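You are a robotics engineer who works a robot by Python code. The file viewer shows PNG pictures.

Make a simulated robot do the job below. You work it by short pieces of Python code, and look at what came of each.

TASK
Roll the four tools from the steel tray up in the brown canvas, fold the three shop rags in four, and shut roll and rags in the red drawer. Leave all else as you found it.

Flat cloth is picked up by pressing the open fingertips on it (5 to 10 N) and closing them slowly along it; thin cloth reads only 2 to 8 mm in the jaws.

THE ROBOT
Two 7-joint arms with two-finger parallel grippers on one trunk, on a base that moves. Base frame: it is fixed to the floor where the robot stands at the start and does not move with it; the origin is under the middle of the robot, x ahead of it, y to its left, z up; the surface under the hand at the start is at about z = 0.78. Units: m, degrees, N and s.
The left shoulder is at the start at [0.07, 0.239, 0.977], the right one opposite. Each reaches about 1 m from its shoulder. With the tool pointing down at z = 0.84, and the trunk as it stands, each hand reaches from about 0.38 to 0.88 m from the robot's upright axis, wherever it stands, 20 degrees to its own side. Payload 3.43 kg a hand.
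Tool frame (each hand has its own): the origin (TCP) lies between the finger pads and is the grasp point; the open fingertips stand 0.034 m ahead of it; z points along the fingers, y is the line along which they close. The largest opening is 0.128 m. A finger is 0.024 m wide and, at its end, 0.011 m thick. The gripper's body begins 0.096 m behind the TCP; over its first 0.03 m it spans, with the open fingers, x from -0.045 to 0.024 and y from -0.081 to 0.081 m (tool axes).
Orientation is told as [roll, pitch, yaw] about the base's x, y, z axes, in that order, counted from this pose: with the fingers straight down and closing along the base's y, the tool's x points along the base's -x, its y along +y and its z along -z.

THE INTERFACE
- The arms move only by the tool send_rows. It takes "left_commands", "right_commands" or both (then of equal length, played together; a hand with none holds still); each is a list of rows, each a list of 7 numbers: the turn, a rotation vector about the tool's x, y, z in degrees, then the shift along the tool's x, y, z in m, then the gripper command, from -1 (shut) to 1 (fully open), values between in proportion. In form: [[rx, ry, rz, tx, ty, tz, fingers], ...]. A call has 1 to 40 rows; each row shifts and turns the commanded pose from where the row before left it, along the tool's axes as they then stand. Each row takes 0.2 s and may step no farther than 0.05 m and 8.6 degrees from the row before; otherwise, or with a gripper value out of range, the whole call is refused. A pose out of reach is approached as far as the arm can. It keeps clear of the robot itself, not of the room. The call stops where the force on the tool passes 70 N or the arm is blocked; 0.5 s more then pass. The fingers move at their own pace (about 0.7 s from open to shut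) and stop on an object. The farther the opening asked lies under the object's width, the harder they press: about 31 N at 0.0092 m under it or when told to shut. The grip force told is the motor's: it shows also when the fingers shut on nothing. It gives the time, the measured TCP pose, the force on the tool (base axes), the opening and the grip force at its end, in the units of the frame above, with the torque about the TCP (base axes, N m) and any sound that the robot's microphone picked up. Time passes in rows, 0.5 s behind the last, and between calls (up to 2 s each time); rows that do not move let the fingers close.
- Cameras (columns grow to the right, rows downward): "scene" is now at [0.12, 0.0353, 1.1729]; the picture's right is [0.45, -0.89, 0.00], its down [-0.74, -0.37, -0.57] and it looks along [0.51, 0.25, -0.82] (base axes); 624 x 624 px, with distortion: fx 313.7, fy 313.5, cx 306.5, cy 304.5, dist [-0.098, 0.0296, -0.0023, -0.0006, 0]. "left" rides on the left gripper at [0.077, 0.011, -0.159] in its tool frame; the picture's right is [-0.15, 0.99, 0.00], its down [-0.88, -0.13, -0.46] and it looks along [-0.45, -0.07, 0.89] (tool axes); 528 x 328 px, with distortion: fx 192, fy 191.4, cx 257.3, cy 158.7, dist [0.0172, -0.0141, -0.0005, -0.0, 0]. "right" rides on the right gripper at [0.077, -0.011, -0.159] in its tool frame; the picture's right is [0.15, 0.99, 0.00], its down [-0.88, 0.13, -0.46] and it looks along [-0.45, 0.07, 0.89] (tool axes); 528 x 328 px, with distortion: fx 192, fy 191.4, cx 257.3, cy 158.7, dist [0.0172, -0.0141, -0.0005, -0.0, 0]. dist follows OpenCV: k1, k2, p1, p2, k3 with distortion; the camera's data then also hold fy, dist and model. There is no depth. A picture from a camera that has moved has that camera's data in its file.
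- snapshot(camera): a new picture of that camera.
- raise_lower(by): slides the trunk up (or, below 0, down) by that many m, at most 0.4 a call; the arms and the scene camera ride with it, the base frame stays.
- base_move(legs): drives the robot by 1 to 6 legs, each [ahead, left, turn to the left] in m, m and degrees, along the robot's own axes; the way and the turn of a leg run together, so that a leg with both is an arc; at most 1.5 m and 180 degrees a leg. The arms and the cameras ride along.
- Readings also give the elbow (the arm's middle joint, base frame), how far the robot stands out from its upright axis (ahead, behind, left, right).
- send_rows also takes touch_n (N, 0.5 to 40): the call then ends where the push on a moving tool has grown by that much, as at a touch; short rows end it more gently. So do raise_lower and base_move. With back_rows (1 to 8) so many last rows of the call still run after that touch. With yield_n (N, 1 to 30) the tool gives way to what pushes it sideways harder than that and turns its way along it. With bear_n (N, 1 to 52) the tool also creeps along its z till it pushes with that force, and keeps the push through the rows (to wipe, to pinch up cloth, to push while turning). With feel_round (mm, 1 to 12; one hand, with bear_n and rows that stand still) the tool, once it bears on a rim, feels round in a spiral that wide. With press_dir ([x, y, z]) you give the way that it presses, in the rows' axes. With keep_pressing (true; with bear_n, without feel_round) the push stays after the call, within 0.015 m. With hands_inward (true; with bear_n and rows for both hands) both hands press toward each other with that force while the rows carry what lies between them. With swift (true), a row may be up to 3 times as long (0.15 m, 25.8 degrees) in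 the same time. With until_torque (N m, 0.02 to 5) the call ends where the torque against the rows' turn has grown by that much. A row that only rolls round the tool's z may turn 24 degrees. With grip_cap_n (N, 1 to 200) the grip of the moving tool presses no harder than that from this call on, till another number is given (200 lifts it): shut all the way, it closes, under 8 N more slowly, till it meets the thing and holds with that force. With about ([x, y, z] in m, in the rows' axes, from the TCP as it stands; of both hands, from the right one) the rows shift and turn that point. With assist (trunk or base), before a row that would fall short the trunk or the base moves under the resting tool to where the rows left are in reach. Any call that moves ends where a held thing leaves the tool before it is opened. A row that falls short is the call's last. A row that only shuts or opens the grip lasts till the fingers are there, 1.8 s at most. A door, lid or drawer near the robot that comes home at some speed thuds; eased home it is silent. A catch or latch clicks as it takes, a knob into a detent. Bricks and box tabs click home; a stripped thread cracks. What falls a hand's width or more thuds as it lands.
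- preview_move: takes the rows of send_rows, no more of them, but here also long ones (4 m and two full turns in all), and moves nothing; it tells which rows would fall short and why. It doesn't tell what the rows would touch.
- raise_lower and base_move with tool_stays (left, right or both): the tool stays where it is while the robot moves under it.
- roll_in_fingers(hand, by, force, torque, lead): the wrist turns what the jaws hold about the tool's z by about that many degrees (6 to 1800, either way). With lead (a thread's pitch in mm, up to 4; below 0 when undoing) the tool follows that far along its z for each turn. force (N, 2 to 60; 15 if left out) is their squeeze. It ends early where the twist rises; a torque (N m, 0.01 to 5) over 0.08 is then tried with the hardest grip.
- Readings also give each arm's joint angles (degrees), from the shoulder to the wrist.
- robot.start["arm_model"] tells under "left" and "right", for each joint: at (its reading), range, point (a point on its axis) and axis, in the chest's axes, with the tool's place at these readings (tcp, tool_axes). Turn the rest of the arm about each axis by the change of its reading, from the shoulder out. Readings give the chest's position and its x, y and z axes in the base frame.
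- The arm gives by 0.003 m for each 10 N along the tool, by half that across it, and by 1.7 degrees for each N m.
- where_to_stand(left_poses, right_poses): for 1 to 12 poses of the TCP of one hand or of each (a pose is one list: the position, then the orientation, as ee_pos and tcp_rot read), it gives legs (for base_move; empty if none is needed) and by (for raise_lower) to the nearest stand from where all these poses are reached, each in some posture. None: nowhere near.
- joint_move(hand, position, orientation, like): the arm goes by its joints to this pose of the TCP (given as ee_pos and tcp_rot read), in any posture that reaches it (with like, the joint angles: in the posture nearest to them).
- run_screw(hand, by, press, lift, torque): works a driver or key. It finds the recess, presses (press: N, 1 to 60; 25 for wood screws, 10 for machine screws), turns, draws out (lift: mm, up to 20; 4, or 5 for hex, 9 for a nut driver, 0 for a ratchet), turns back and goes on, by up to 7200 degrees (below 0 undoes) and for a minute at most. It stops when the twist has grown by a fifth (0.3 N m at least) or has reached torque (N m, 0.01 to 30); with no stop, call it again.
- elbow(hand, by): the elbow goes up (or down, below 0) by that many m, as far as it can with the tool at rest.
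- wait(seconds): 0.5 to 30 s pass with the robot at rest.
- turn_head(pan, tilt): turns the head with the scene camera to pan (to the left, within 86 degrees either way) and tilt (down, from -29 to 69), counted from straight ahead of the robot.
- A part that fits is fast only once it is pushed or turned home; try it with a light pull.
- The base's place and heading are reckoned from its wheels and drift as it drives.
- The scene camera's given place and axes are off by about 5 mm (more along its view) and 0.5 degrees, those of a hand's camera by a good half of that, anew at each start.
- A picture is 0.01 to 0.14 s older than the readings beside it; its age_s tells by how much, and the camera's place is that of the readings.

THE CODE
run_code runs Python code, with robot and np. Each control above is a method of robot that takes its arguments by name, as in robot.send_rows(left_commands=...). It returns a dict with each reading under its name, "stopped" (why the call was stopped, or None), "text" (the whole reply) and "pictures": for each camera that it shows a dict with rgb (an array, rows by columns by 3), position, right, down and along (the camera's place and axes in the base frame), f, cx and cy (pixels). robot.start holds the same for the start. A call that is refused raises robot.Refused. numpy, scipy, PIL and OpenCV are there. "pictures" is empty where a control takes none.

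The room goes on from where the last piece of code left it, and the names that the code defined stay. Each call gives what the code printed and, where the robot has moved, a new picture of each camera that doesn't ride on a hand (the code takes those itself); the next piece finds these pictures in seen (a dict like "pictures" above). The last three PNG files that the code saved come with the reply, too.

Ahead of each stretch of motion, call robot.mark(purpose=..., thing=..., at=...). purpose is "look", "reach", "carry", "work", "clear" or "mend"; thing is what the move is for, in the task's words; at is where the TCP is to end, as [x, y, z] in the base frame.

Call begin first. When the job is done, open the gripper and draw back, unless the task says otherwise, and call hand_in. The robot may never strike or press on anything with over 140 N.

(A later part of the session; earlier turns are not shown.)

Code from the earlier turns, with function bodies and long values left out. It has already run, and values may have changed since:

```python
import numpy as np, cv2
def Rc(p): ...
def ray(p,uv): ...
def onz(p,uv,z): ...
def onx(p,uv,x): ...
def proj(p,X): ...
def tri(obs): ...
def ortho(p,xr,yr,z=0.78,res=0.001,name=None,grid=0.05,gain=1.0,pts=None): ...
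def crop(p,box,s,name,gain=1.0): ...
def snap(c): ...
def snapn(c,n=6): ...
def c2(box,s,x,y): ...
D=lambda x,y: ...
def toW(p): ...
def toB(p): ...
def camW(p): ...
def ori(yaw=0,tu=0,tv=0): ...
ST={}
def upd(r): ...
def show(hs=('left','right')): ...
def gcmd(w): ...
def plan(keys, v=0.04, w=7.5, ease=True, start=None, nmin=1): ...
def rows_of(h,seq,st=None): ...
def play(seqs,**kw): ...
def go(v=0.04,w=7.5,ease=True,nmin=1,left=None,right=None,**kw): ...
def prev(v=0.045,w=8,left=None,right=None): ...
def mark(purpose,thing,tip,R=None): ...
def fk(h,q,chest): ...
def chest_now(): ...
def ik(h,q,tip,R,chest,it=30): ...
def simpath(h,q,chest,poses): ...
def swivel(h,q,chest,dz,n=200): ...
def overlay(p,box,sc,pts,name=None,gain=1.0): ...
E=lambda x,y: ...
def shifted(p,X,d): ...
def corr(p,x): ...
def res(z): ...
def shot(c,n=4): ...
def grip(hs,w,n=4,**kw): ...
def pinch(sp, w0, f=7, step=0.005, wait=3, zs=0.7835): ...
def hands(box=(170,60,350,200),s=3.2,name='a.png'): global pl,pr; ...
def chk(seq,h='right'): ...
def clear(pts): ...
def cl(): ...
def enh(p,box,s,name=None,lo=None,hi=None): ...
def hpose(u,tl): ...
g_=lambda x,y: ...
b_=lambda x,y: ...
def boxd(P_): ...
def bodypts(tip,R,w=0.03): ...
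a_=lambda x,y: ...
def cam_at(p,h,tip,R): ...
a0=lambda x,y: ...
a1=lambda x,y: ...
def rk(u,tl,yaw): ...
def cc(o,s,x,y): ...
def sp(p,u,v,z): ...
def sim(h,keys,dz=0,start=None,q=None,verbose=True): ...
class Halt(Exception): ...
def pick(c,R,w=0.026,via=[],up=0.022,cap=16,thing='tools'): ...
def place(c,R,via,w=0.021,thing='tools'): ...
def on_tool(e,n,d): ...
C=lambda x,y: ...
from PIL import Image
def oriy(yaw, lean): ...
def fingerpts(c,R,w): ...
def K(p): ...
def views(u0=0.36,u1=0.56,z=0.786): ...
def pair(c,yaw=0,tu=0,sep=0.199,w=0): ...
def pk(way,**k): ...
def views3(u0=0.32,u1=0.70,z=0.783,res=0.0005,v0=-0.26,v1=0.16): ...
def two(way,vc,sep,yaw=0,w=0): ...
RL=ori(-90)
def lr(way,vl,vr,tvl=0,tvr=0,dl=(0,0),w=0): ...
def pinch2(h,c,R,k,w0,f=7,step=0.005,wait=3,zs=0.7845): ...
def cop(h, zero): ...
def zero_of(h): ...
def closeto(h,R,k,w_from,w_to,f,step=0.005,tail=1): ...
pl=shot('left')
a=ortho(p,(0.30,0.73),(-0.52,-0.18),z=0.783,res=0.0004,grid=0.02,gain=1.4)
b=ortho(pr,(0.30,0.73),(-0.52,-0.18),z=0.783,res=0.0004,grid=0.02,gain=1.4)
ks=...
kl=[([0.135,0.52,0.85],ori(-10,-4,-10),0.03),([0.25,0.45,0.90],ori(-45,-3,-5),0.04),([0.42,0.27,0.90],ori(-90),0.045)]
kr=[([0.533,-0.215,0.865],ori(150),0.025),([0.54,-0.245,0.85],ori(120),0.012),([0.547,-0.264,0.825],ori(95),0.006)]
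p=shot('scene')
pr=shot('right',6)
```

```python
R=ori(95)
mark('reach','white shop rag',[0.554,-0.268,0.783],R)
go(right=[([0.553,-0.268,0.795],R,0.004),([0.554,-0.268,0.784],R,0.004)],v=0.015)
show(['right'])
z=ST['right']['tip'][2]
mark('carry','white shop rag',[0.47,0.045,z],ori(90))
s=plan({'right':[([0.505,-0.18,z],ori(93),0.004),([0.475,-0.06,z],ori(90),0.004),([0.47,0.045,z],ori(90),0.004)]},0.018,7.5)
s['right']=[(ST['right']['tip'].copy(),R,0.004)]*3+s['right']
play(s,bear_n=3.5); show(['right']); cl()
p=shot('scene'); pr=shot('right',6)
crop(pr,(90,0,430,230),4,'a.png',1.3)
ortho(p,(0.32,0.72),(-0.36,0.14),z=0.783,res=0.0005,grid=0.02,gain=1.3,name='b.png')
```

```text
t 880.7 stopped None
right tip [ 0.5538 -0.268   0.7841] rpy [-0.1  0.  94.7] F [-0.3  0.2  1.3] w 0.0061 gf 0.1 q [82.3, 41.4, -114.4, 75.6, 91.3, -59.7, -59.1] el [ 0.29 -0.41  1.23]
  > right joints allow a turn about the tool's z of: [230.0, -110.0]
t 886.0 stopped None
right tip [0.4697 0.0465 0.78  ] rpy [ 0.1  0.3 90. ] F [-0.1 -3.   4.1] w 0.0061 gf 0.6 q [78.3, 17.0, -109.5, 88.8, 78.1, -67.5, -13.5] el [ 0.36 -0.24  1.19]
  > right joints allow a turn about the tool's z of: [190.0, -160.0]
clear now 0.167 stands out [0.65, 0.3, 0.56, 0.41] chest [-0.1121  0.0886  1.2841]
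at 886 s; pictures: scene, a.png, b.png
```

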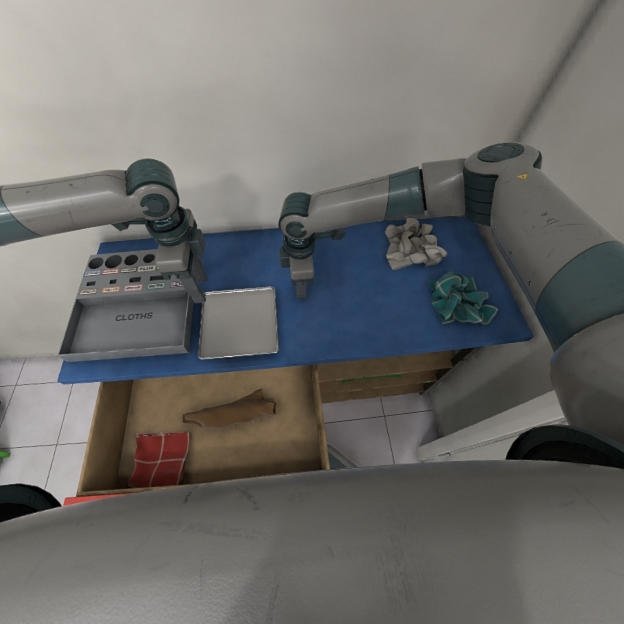

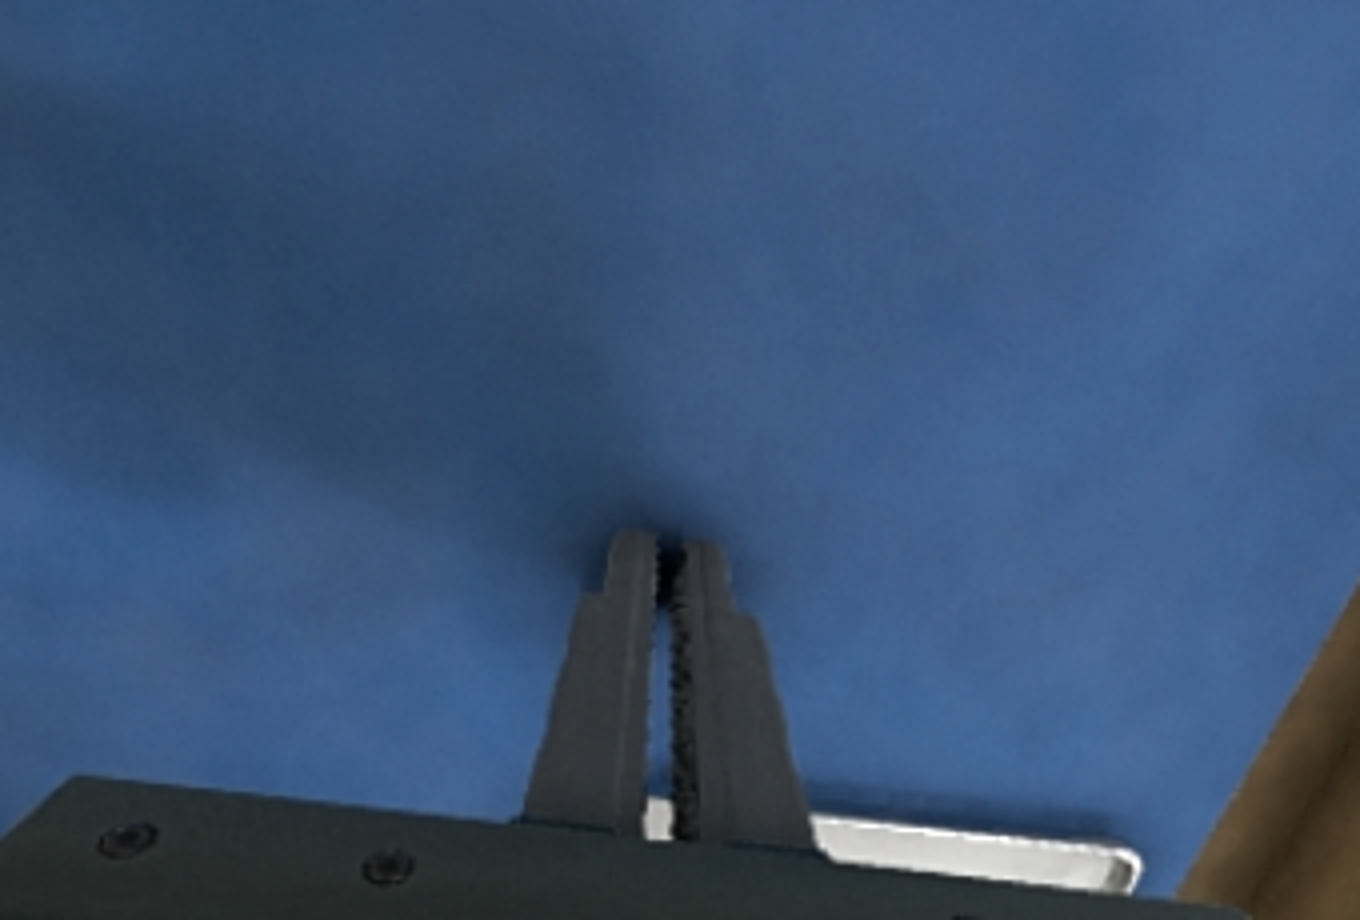

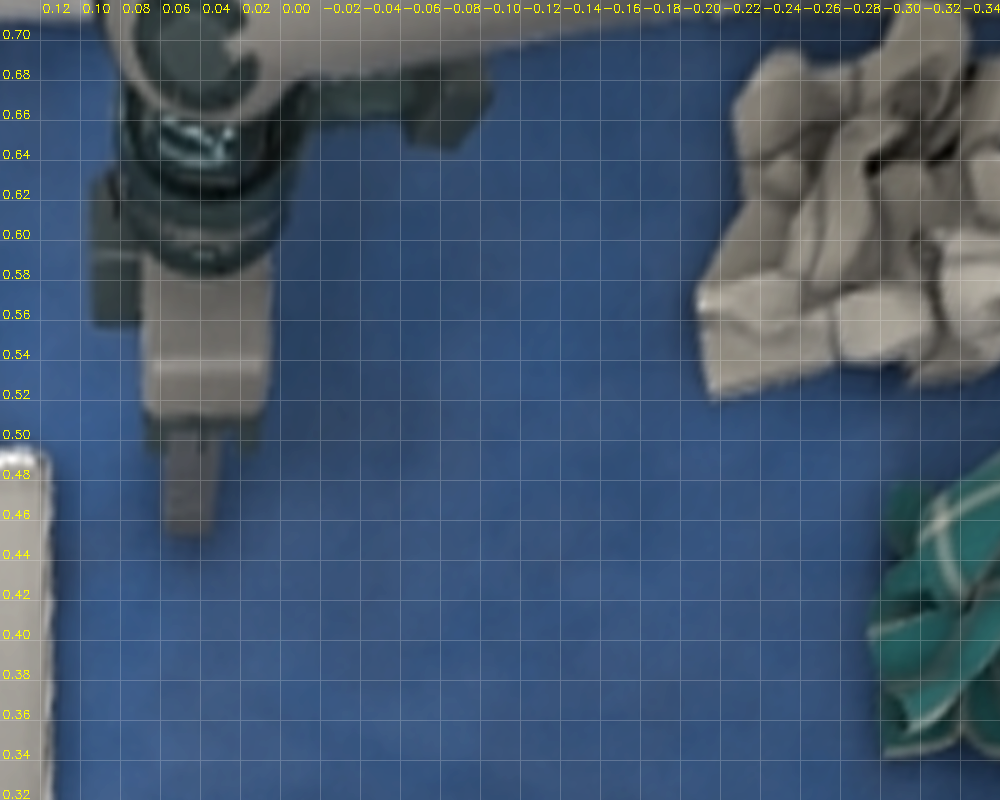

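```python
kr=[([0.48,0.02,0.81],ori(90),0.02),([0.54,-0.14,0.845],ori(90),0.04),([0.56,-0.215,0.84],ori(90),0.04)]
mark('mend','white shop rag',kr[-1][0],kr[-1][1])
go(right=kr,v=0.04); show(['right']); cl()
p=shot('scene'); pr=shot('right',6)
crop(pr,(130,10,370,200),5,'a.png',1.3)
ortho(pr,(0.48,0.72),(-0.36,-0.16),z=0.783,res=0.00025,grid=0.02,gain=1.3,name='b.png')
crop(p,(370,200,460,280),12,'s.png',1.3)
```

```text
t 888.3 stopped None
right tip [ 0.5605 -0.2163  0.8379] rpy [ 0.  -0.6 90. ] F [0.  0.6 0.4] w 0.0391 gf 0.1 q [83.3, 40.2, -106.5, 80.3, 88.5, -68.0, -48.7] el [ 0.3  -0.4   1.24]
  > right joints allow a turn about the tool's z of: [220.0, -120.0]
clear now 0.056 stands out [0.74, 0.3, 0.56, 0.58] chest [-0.1118  0.0877  1.2847]
at 888 s; pictures: scene, a.png, b.png, s.png
```

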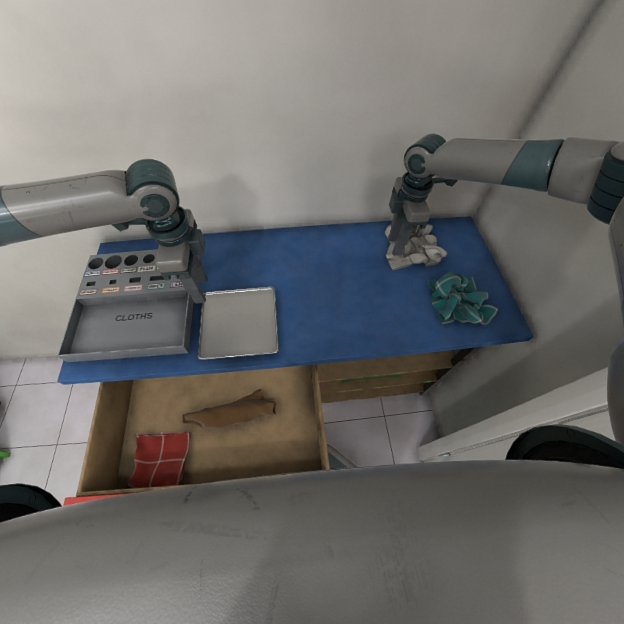

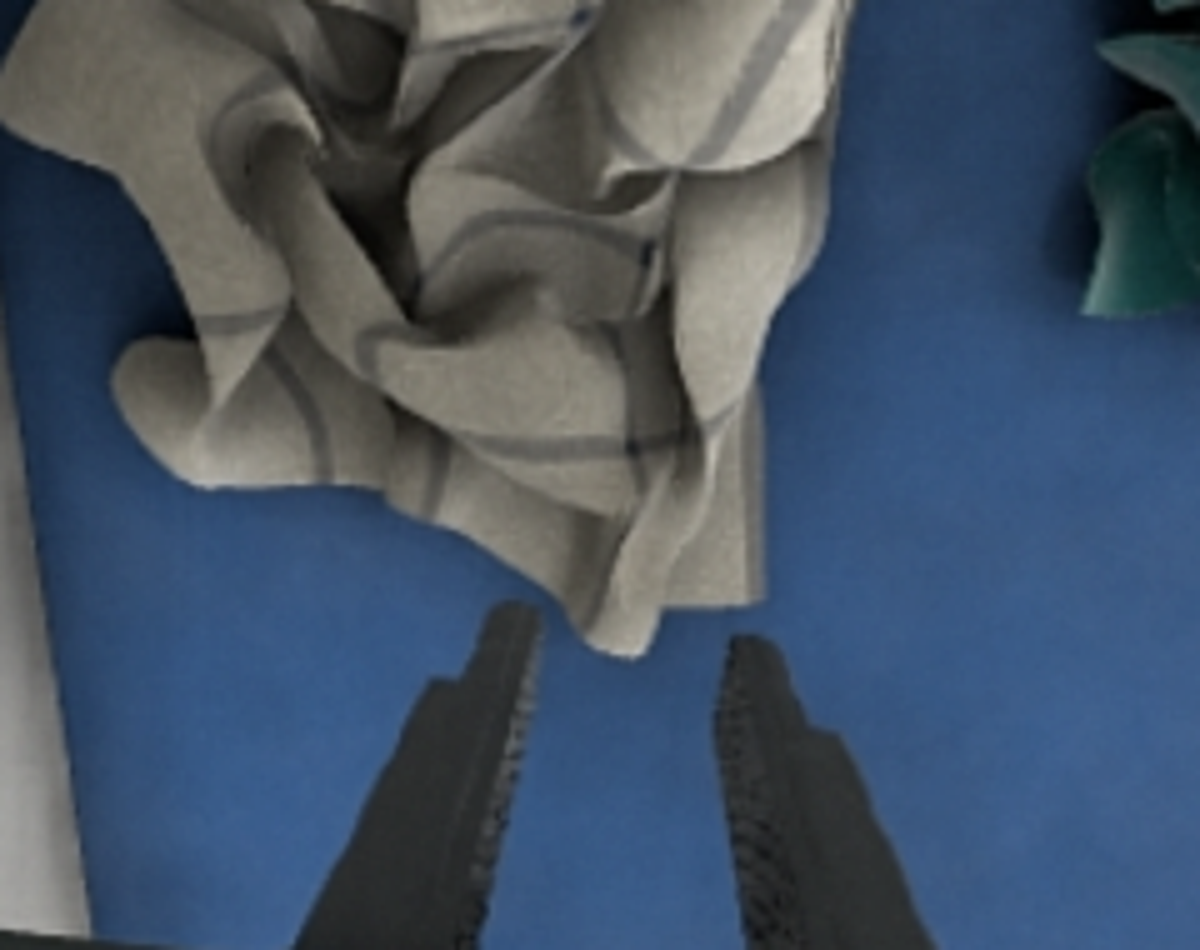

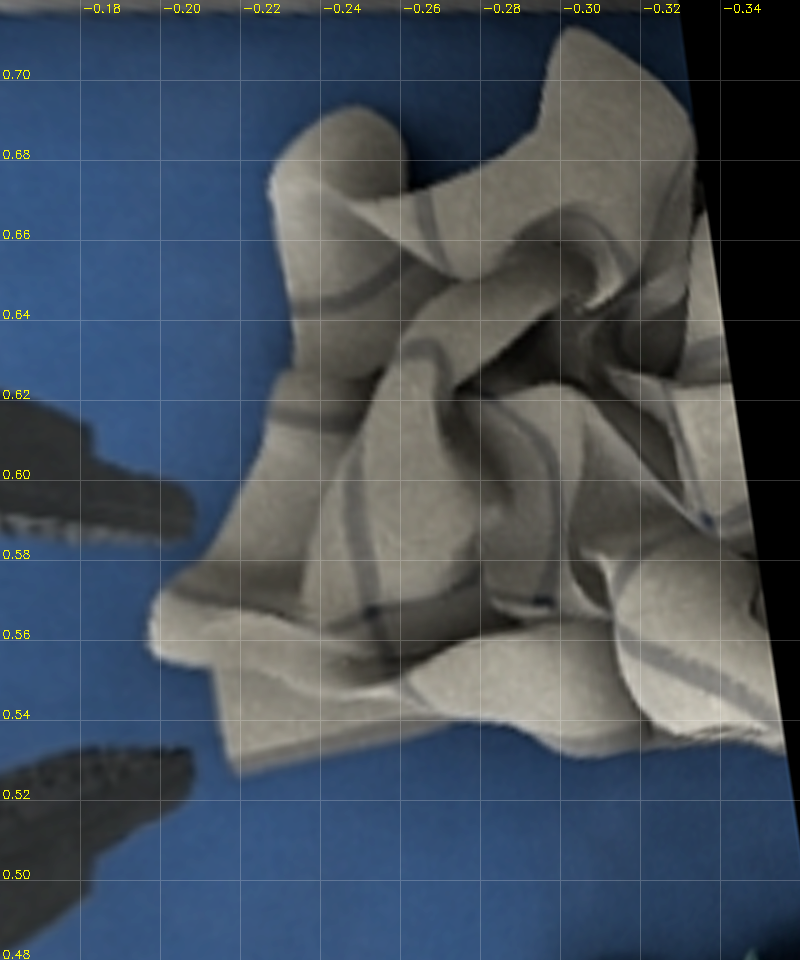

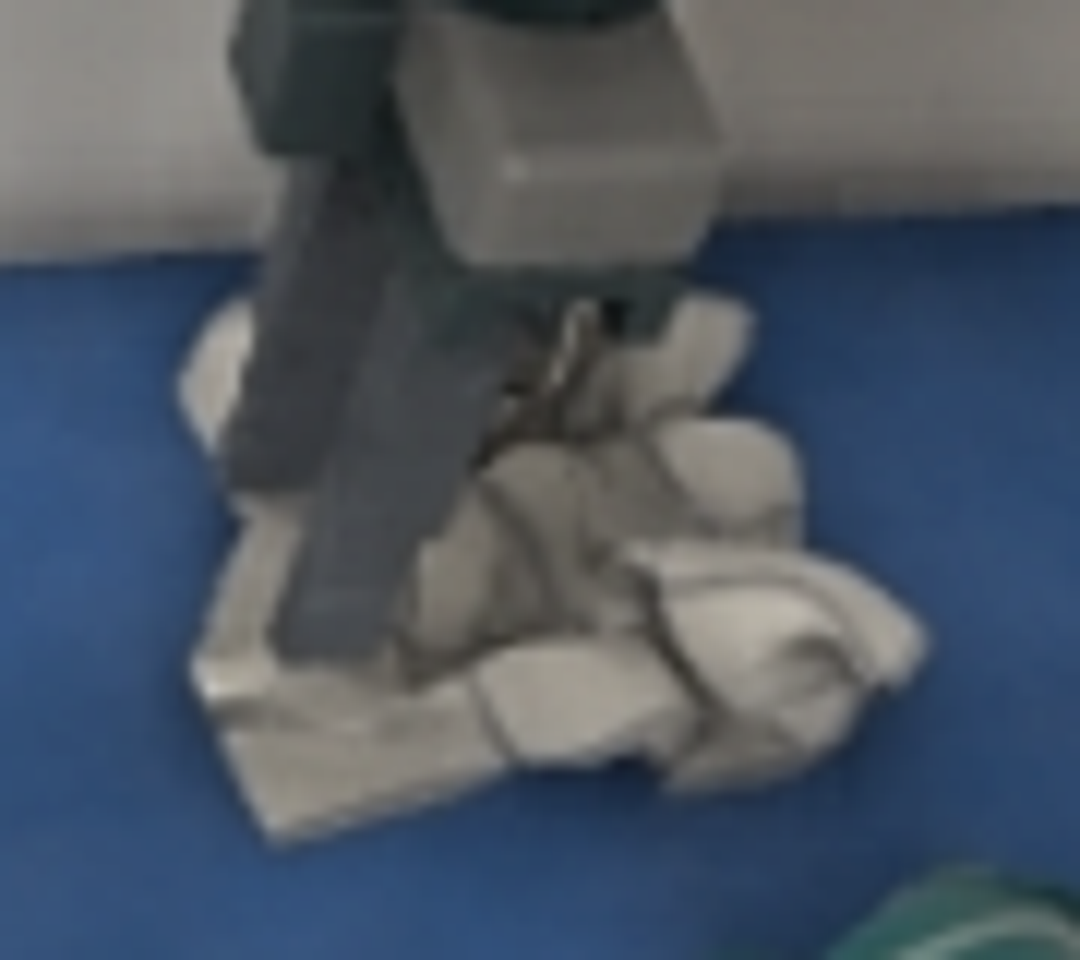

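```python
print(tri([(pr,c2((130,10),5,620,655)),(p,c2((370,200),12,205,685))]))
R=ori(90)
mark('reach','white shop rag',[0.561,-0.221,0.784],R)
go(right=[([0.561,-0.22,0.80],R,0.036),([0.561,-0.221,0.7835],R,0.036)],v=0.018)
t0=ST['right']['tip'].copy()
play({'right':[(t0,R,w_) for w_ in (0.027,0.018,0.009,0,0,0)]}); show(['right'])
mark('carry','white shop rag',[0.553,-0.19,0.81],R)
go(right=[([0.558,-0.21,0.80],R,0),([0.548,-0.17,0.81],R,0)],v=0.018); show(['right'])
p=shot('scene'); pr=shot('right',6)
crop(pr,(130,10,370,200),5,'a.png',1.3); crop(p,(350,200,460,290),10,'s.png',1.3)
```

```text
(array([ 0.5613, -0.2039,  0.7951]), [array([ 1.2, -1. ]), array([-0.6, -0.5])])
t 891.6 stopped None
right tip [ 0.5613 -0.2213  0.7833] rpy [ 0.1 -0.2 90.1] F [0.3 0.6 1.8] w 0.0118 gf 31.1 q [79.1, 38.0, -108.0, 75.2, 87.6, -63.7, -50.6] el [ 0.3  -0.39  1.21]
  > right joints allow a turn about the tool's z of: [220.0, -120.0]
t 893.1 stopped None
right tip [ 0.5477 -0.1699  0.81  ] rpy [ 0.1 -0.1 90.1] F [ 0.6 -0.3  0.2] w 0.0118 gf 30.7 q [81.1, 36.4, -107.2, 82.1, 85.6, -66.6, -42.0] el [ 0.31 -0.38  1.22]
  > right joints allow a turn about the tool's z of: [210.0, -130.0]
at 893 s; pictures: scene, a.png, s.png
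```

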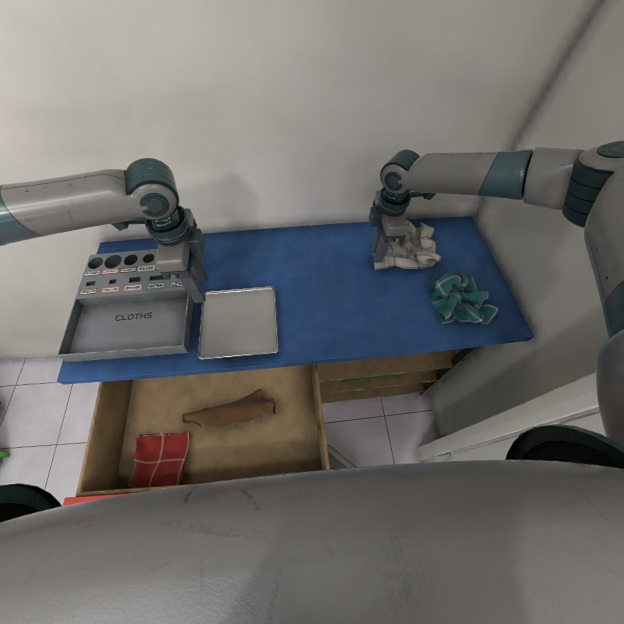

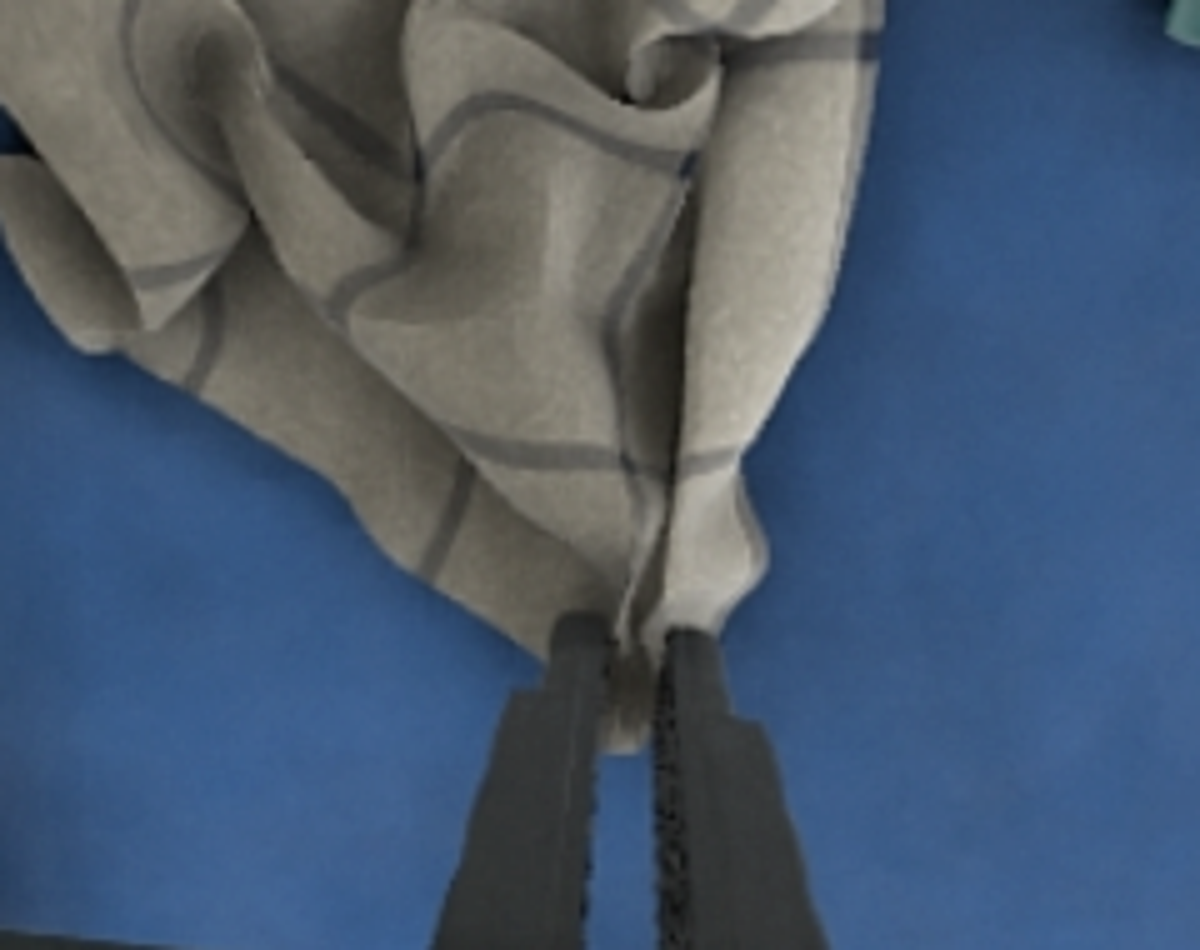

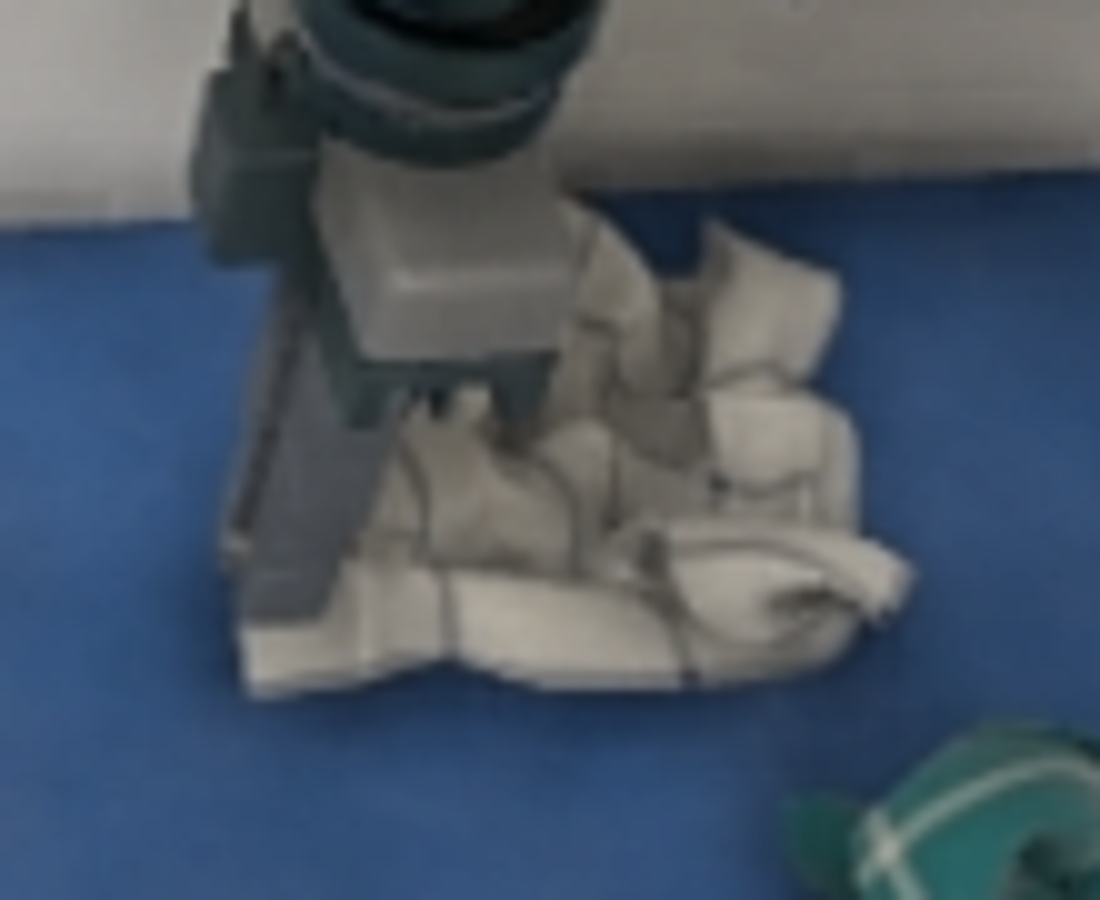

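```python
kr=[([0.525,-0.10,0.84],R,0),([0.505,-0.02,0.84],R,0),([0.495,0.045,0.815],R,0)]
mark('carry','white shop rag',kr[-1][0],R)
go(right=kr,v=0.025); show(['right'])
p=shot('scene'); pr=shot('right',6)
crop(pr,(110,0,410,200),4,'a.png',1.3)
ortho(p,(0.34,0.72),(-0.32,0.14),z=0.785,res=0.0004,grid=0.02,gain=1.3,name='b.png')
```

```text
t 896.5 stopped None
right tip [0.4956 0.0447 0.8144] rpy [-0.3  0.1 90.1] F [0.2 0.6 0.6] w 0.0118 gf 30.8 q [81.0, 17.3, -107.4, 87.1, 81.4, -69.6, -17.0] el [ 0.37 -0.25  1.21]
  > right joints allow a turn about the tool's z of: [190.0, -150.0]
at 897 s; pictures: scene, a.png, b.png
```

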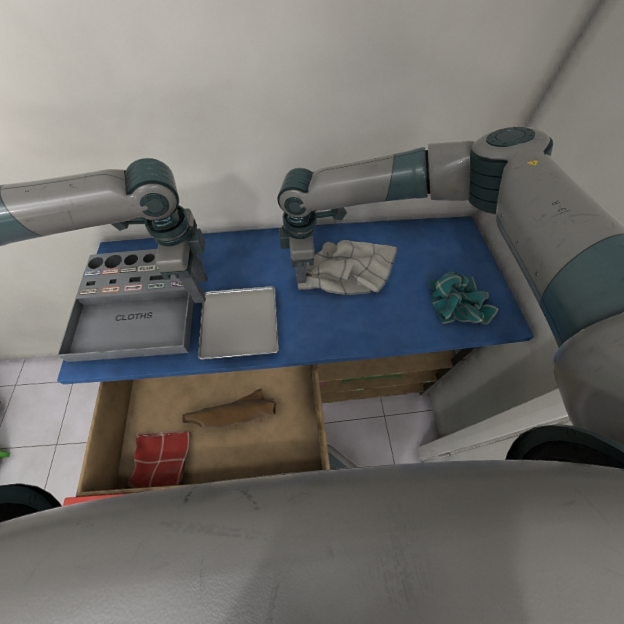

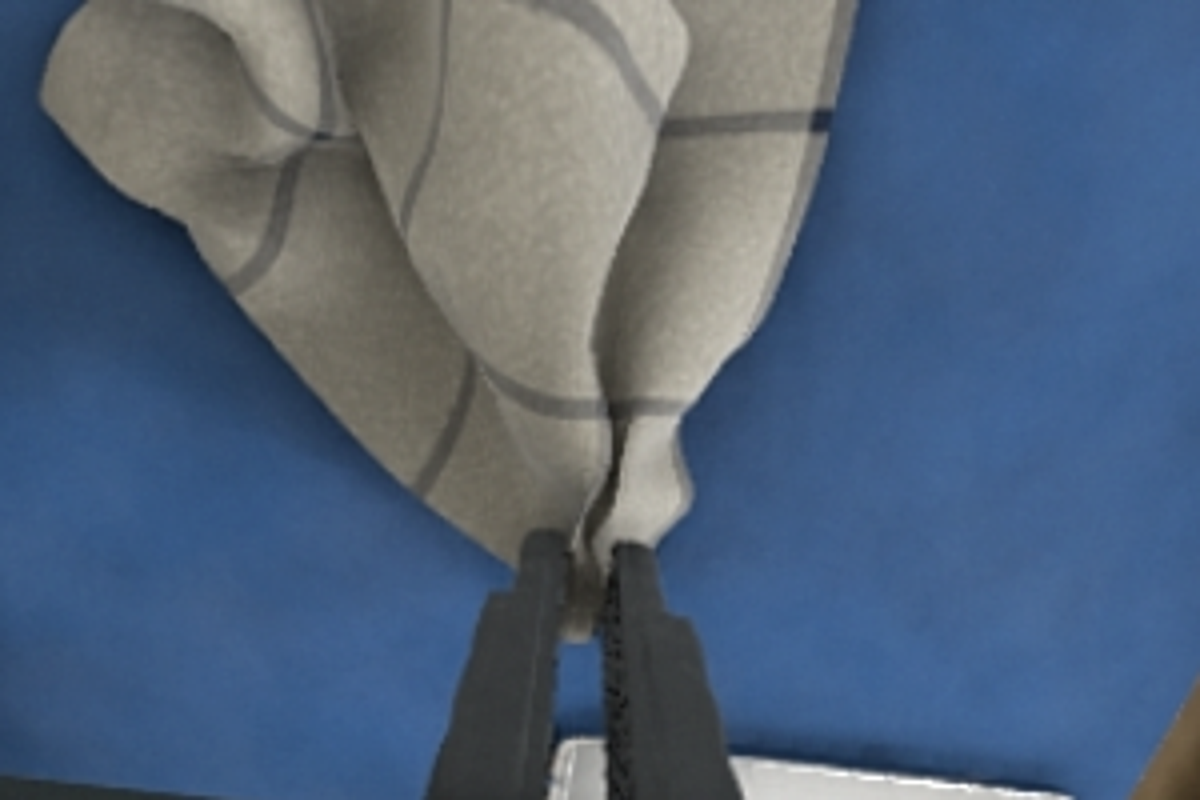

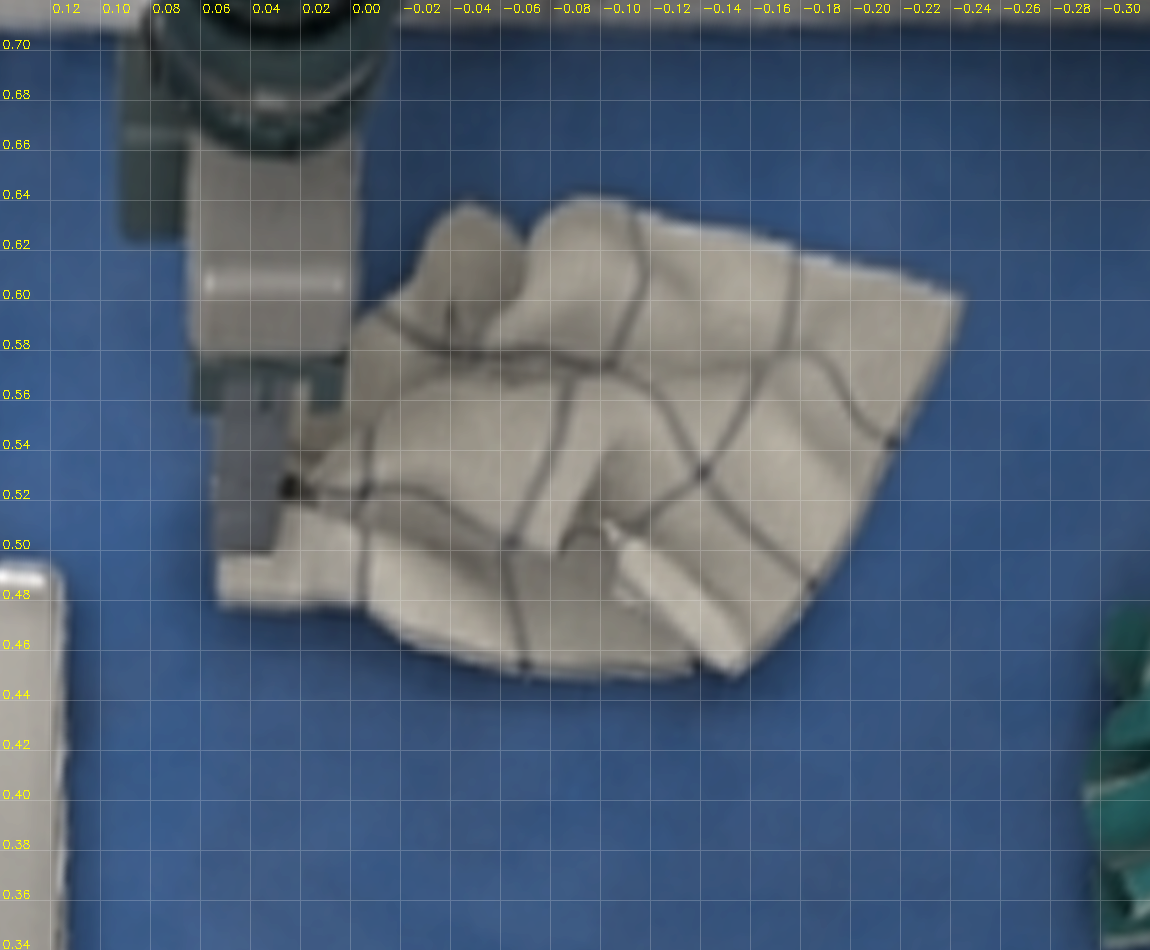

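```python
mark('carry','white shop rag',[0.512,0.062,0.787],R)
go(right=[([0.50,0.056,0.80],R,0),([0.512,0.062,0.787],R,0)],v=0.012)
mark('clear','white shop rag',[0.512,0.062,0.83],R)
t0=ST['right']['tip'].copy()
play({'right':[(t0,R,0.02),(t0,R,0.035),(t0,R,0.045),(t0+[0,0,0.004],R,0.048)]})
kr=[([0.511,0.06,0.82],R,0.048),([0.50,-0.02,0.865],R,0.048),([0.485,-0.12,0.865],R,0.048)]
kl=[([0.425,0.255,0.897],RL,0.045),([0.45,0.19,0.885],RL,0.045),([0.475,0.085,0.865],RL,0.045)]
mark('reach','white shop rag',kr[-1][0],R)
go(left=kl,right=kr,v=0.035); show(); cl()
p=shot('scene'); hands((110,10,410,230),3.2)
views3(0.40,0.68,0.785,0.0004,-0.26,0.14)
```

```text
t 902.7 stopped None
left tip [0.4759 0.0848 0.8652] rpy [  0.   -0.1 -89.9] F [ 0.4 -0.1  0. ] w 0.0437 gf 0.2 q [76.8, 14.1, -93.8, 89.8, 77.0, -82.9, -13.3] el [0.36 0.4  1.19]
right tip [ 0.4853 -0.1205  0.8654] rpy [ 0.1 -0.2 89.7] F [-0.1  0.4  0.7] w 0.0479 gf 0.0 q [86.1, 38.3, -107.3, 99.8, 83.2, -70.9, -26.3] el [ 0.31 -0.39  1.25]
  > left joints allow a turn about the tool's z of: [160.0, -200.0]
  > right joints allow a turn about the tool's z of: [200.0, -140.0]
clear now 0.067 stands out [0.67, 0.3, 0.38, 0.56] chest [-0.1115  0.0871  1.2843]
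at 903 s; pictures: scene, s.png, a.png
```

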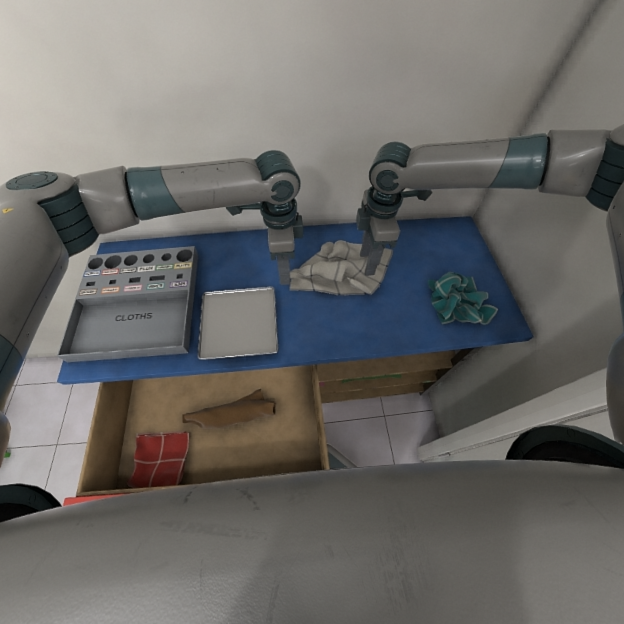

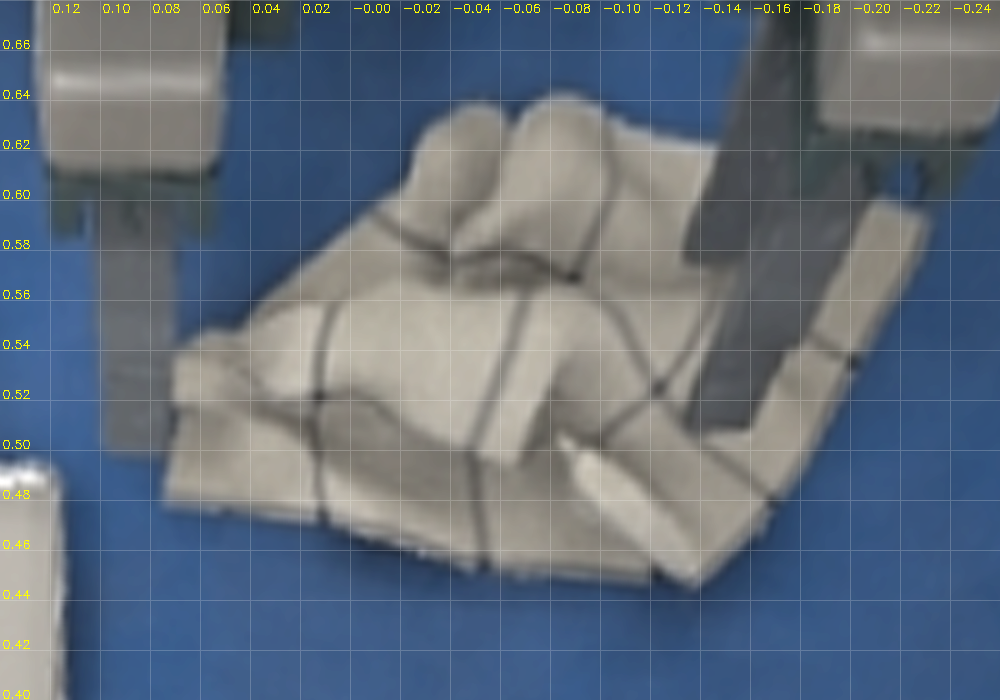

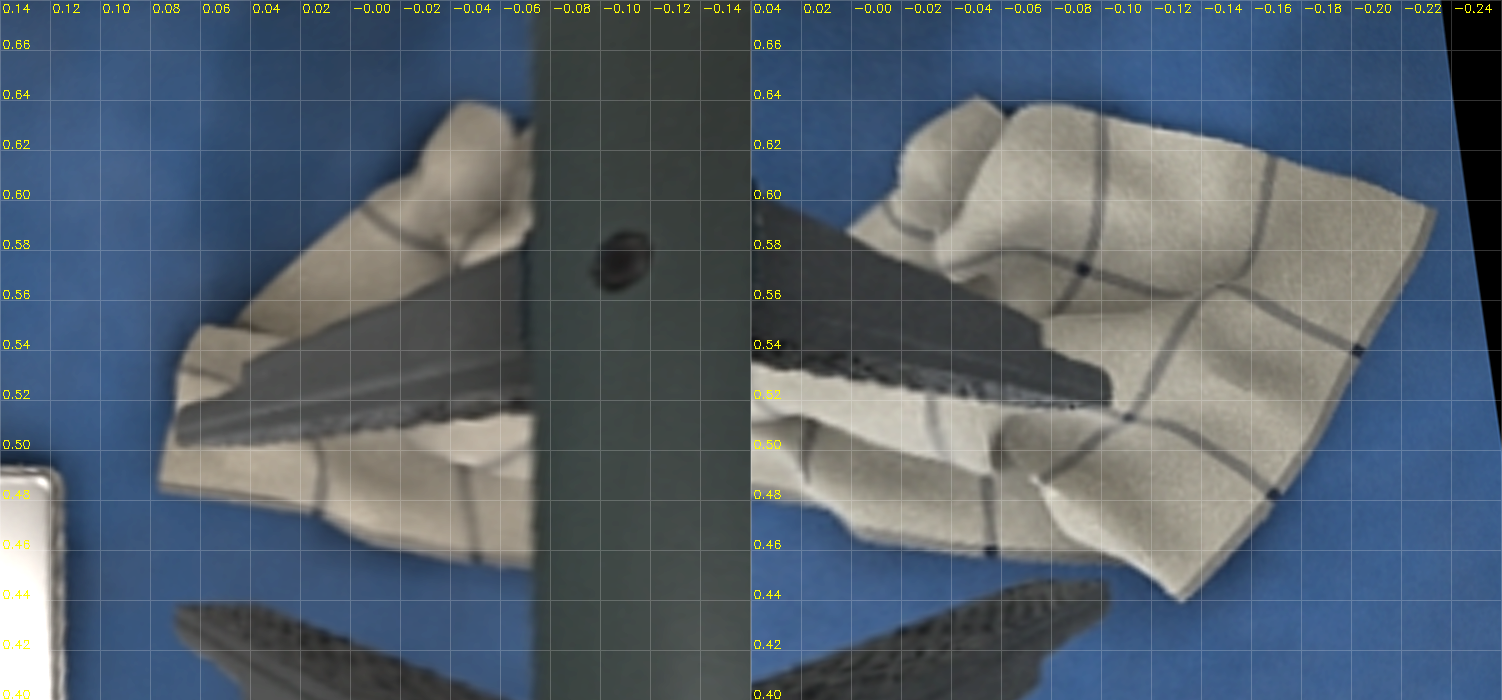

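```python
crop(p,(280,230,400,305),12,'s.png',1.3)
crop(pr,(190,60,330,180),8,'a.png',1.4)
crop(pl,(200,90,300,190),8,'b.png',1.4)
```

```text
at 903 s; pictures: s.png, a.png, b.png
```

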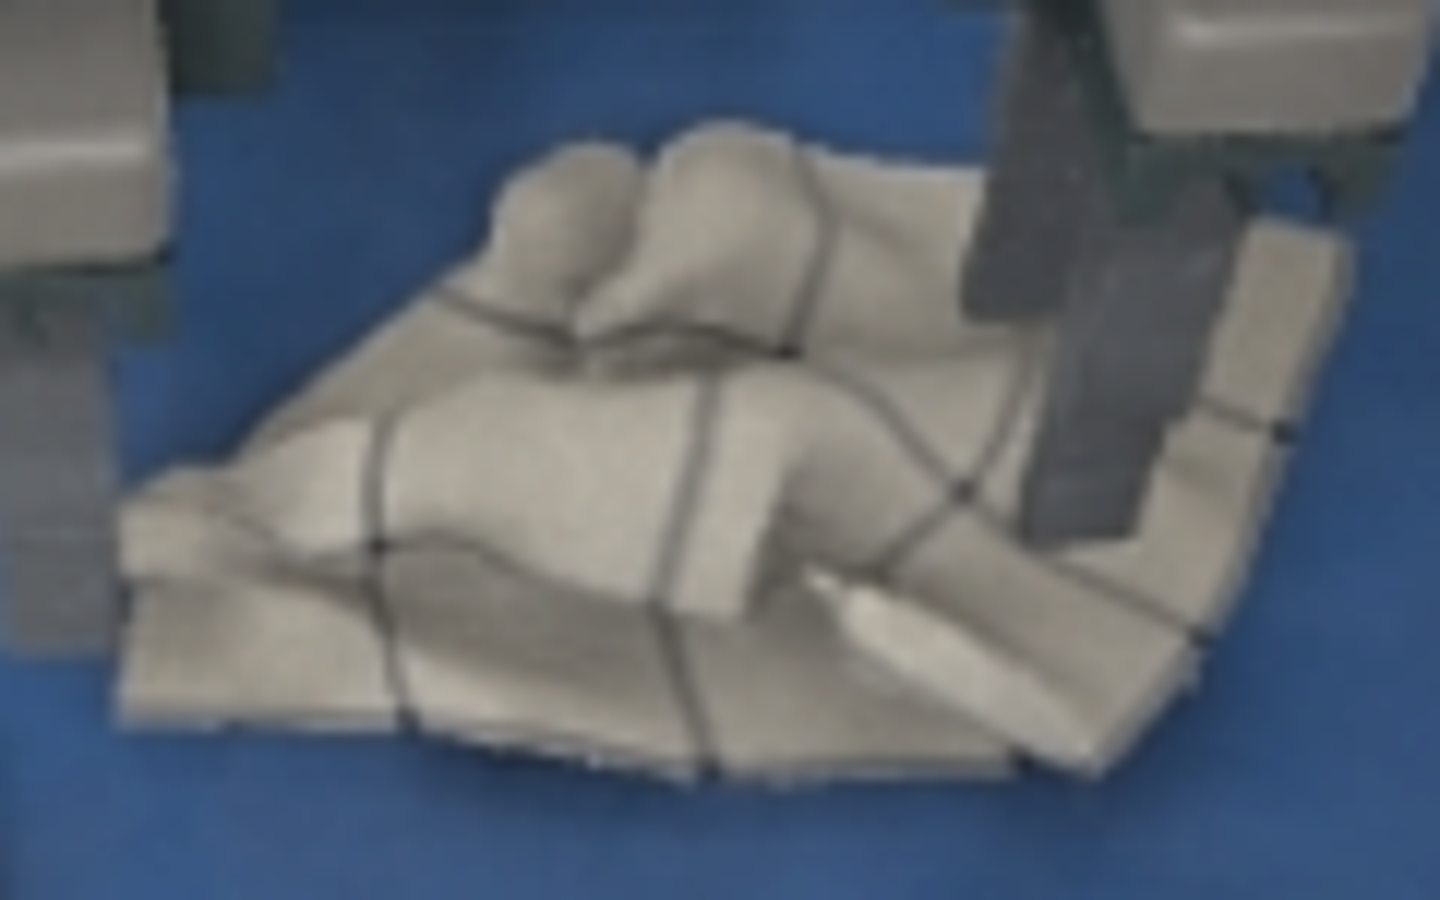

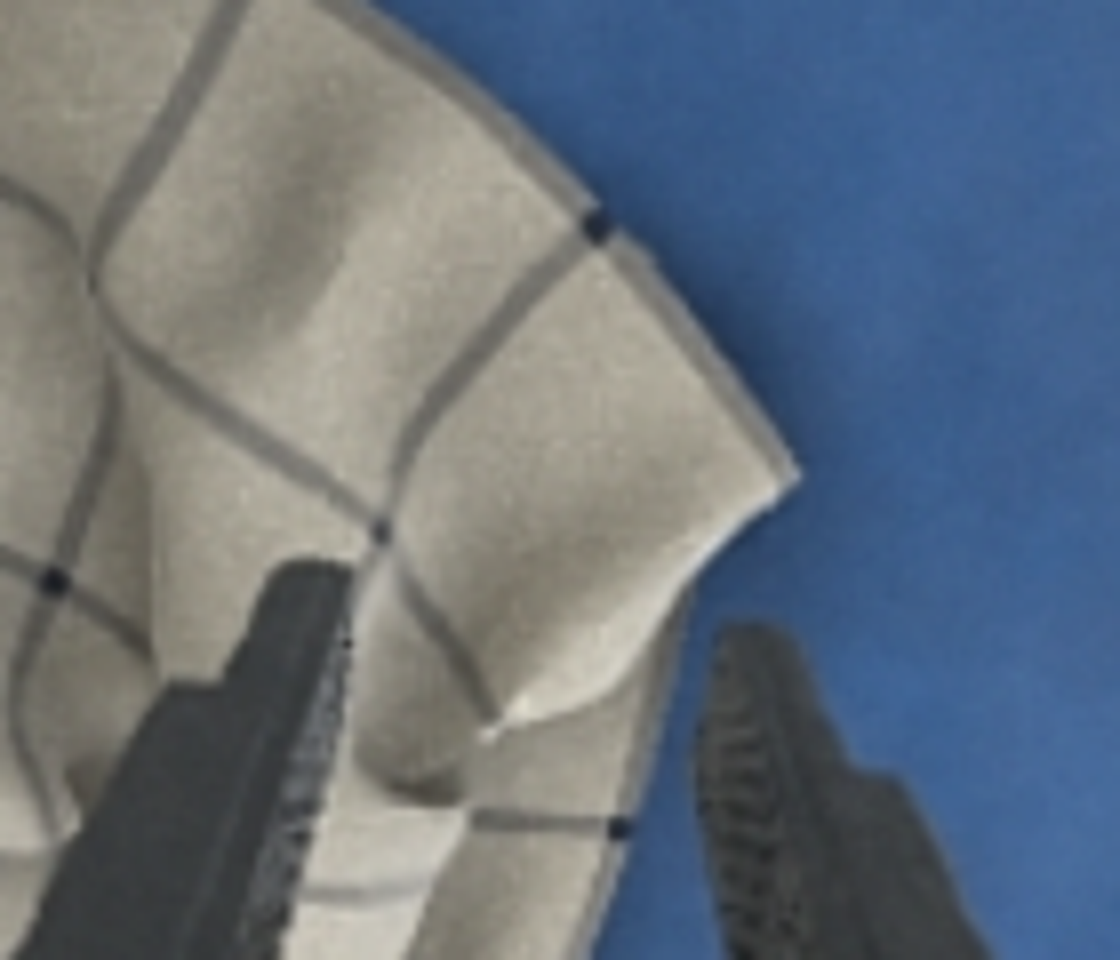

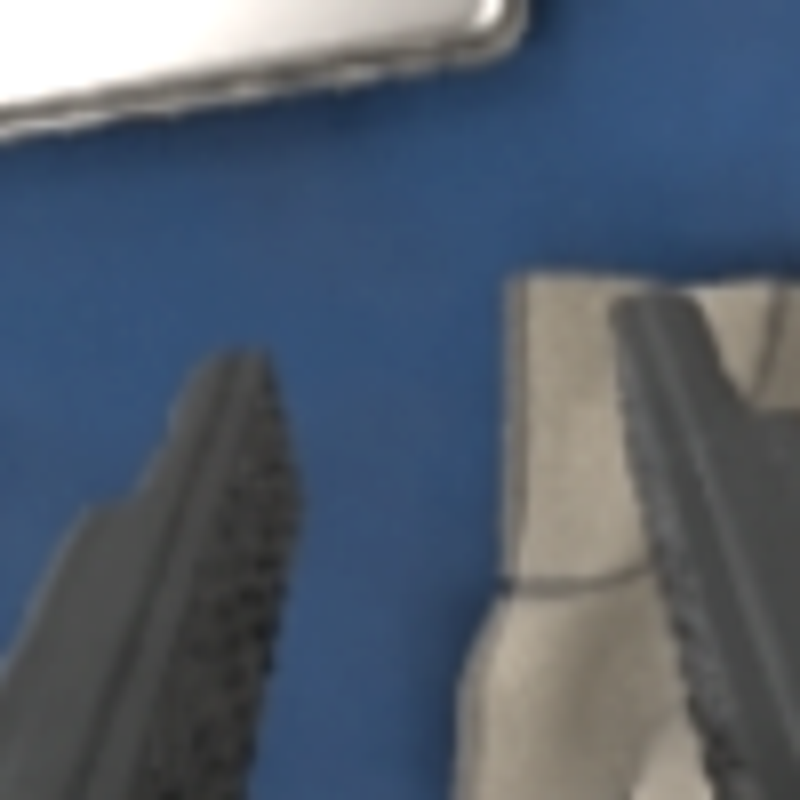

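```python
S=lambda x,y:(p,c2((280,230),12,x,y)); Rr=lambda x,y:(pr,c2((190,60),8,x,y)); Ll=lambda x,y:(pl,c2((200,90),8,x,y))
print('ridge near end',tri([S(1098,775),Rr(800,478)]))
print('ridge far end',tri([S(810,572),Rr(487,735)]))
print('mid stripe right',tri([S(1200,640),Rr(597,225)]))
print('cross',tri([S(962,490),Rr(380,530)]))
print('near mid',tri([S(712,775),Rr(620,828)]))
print('A',tri([S(115,722),Ll(510,275)]))
print('near s1',tri([S(407,722),Ll(503,587)]))
print('left ridge',tri([S(120,520),Ll(715,288)]),tri([S(120,575),Ll(690,288)]))
```

```text
ridge near end (array([ 0.4404, -0.1348,  0.7937]), [array([-0.4, -0.2]), array([ 0.6, -0.6])])
ridge far end (array([ 0.4902, -0.0806,  0.8043]), [array([0.4, 0.4]), array([-0.8,  0.7])])
mid stripe right (array([ 0.4816, -0.1695,  0.7815]), [array([-0.3, -0.1]), array([ 0.4, -0.5])])
cross (array([ 0.5119, -0.1175,  0.8032]), [array([-0.1, -0.1]), array([ 0.2, -0.1])])
near mid (array([ 0.4579, -0.054 ,  0.7791]), [array([-0.4, -0.3]), array([ 0.6, -0.5])])
A (array([0.4843, 0.0749, 0.7773]), [array([ 0.1, -0.1]), array([-0.1, -0.1])])
near s1 (array([0.4746, 0.0112, 0.7821]), [array([-0.1,  0.1]), array([0.2, 0.2])])
left ridge (array([0.5201, 0.0724, 0.8015]), [array([-0.7,  0.5]), array([0.9, 1.4])]) (array([0.516 , 0.0712, 0.7888]), [array([ 0.1, -0. ]), array([-0.1, -0.1])])
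at 903 s; pictures: none, as the robot has not moved
```

```python
Rl=ori(-95,1.2); Rr_=ori(47)
kl=[([0.478,0.065,0.825],Rl,0.044),([0.484,0.058,0.790],Rl,0.044),([0.492,0.057,0.786],Rl,0.044),([0.501,0.056,0.7855],Rl,0.044)]
kr=[([0.458,-0.124,0.84],Rr_,0.04),([0.455,-0.125,0.81],Rr_,0.04),([0.455,-0.125,0.797],Rr_,0.04),([0.455,-0.125,0.7865],Rr_,0.04)]
q,out=sim('right',kr)
mark('reach','white shop rag',kl[-1][0],Rl)
go(left=kl,right=kr,v=0.014); show(); cl()
p=shot('scene'); hands((170,60,350,200),5)
crop(p,(270,230,400,310),12,'s.png',1.3)
```

```text
right [ 0.458 -0.124  0.84 ] clear 0.059 err 0.000 [  82.   40. -107.  103.   79.  -71.   20.] [ 0.3  -0.4   1.23]
right [ 0.455 -0.125  0.81 ] clear 0.061 err 0.000 [  80.   39. -108.  102.   76.  -68.   20.] [ 0.3  -0.4   1.21]
right [ 0.455 -0.125  0.797] clear 0.063 err 0.000 [  79.   39. -108.  100.   76.  -67.   19.] [ 0.3  -0.39  1.2 ]
right [ 0.455 -0.125  0.786] clear 0.065 err 0.000 [  78.   38. -108.  100.   75.  -67.   19.] [ 0.3  -0.39  1.2 ]
t 905.8 stopped None
left tip [0.5011 0.0562 0.7852] rpy [  1.    0.2 -94.9] F [ 0.1 -0.5  0.1] w 0.0437 gf 0.1 q [70.9, 7.6, -96.2, 76.0, 72.1, -77.0, -23.7] el [0.36 0.35 1.14]
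right tip [ 0.4549 -0.1247  0.7861] rpy [-0.1 -0.3 47.3] F [0.1 0.2 0.9] w 0.0407 gf 0.2 q [77.9, 38.7, -108.4, 100.4, 74.4, -66.4, 19.6] el [ 0.3  -0.39  1.2 ]
  > left joints allow a turn about the tool's z of: [150.0, -230.0]
  > right joints allow a turn about the tool's z of: [160.0, -190.0]
clear now 0.063 stands out [0.68, 0.3, 0.34, 0.56] chest [-0.1118  0.0868  1.2841]
at 906 s; pictures: scene, a.png, s.png
```

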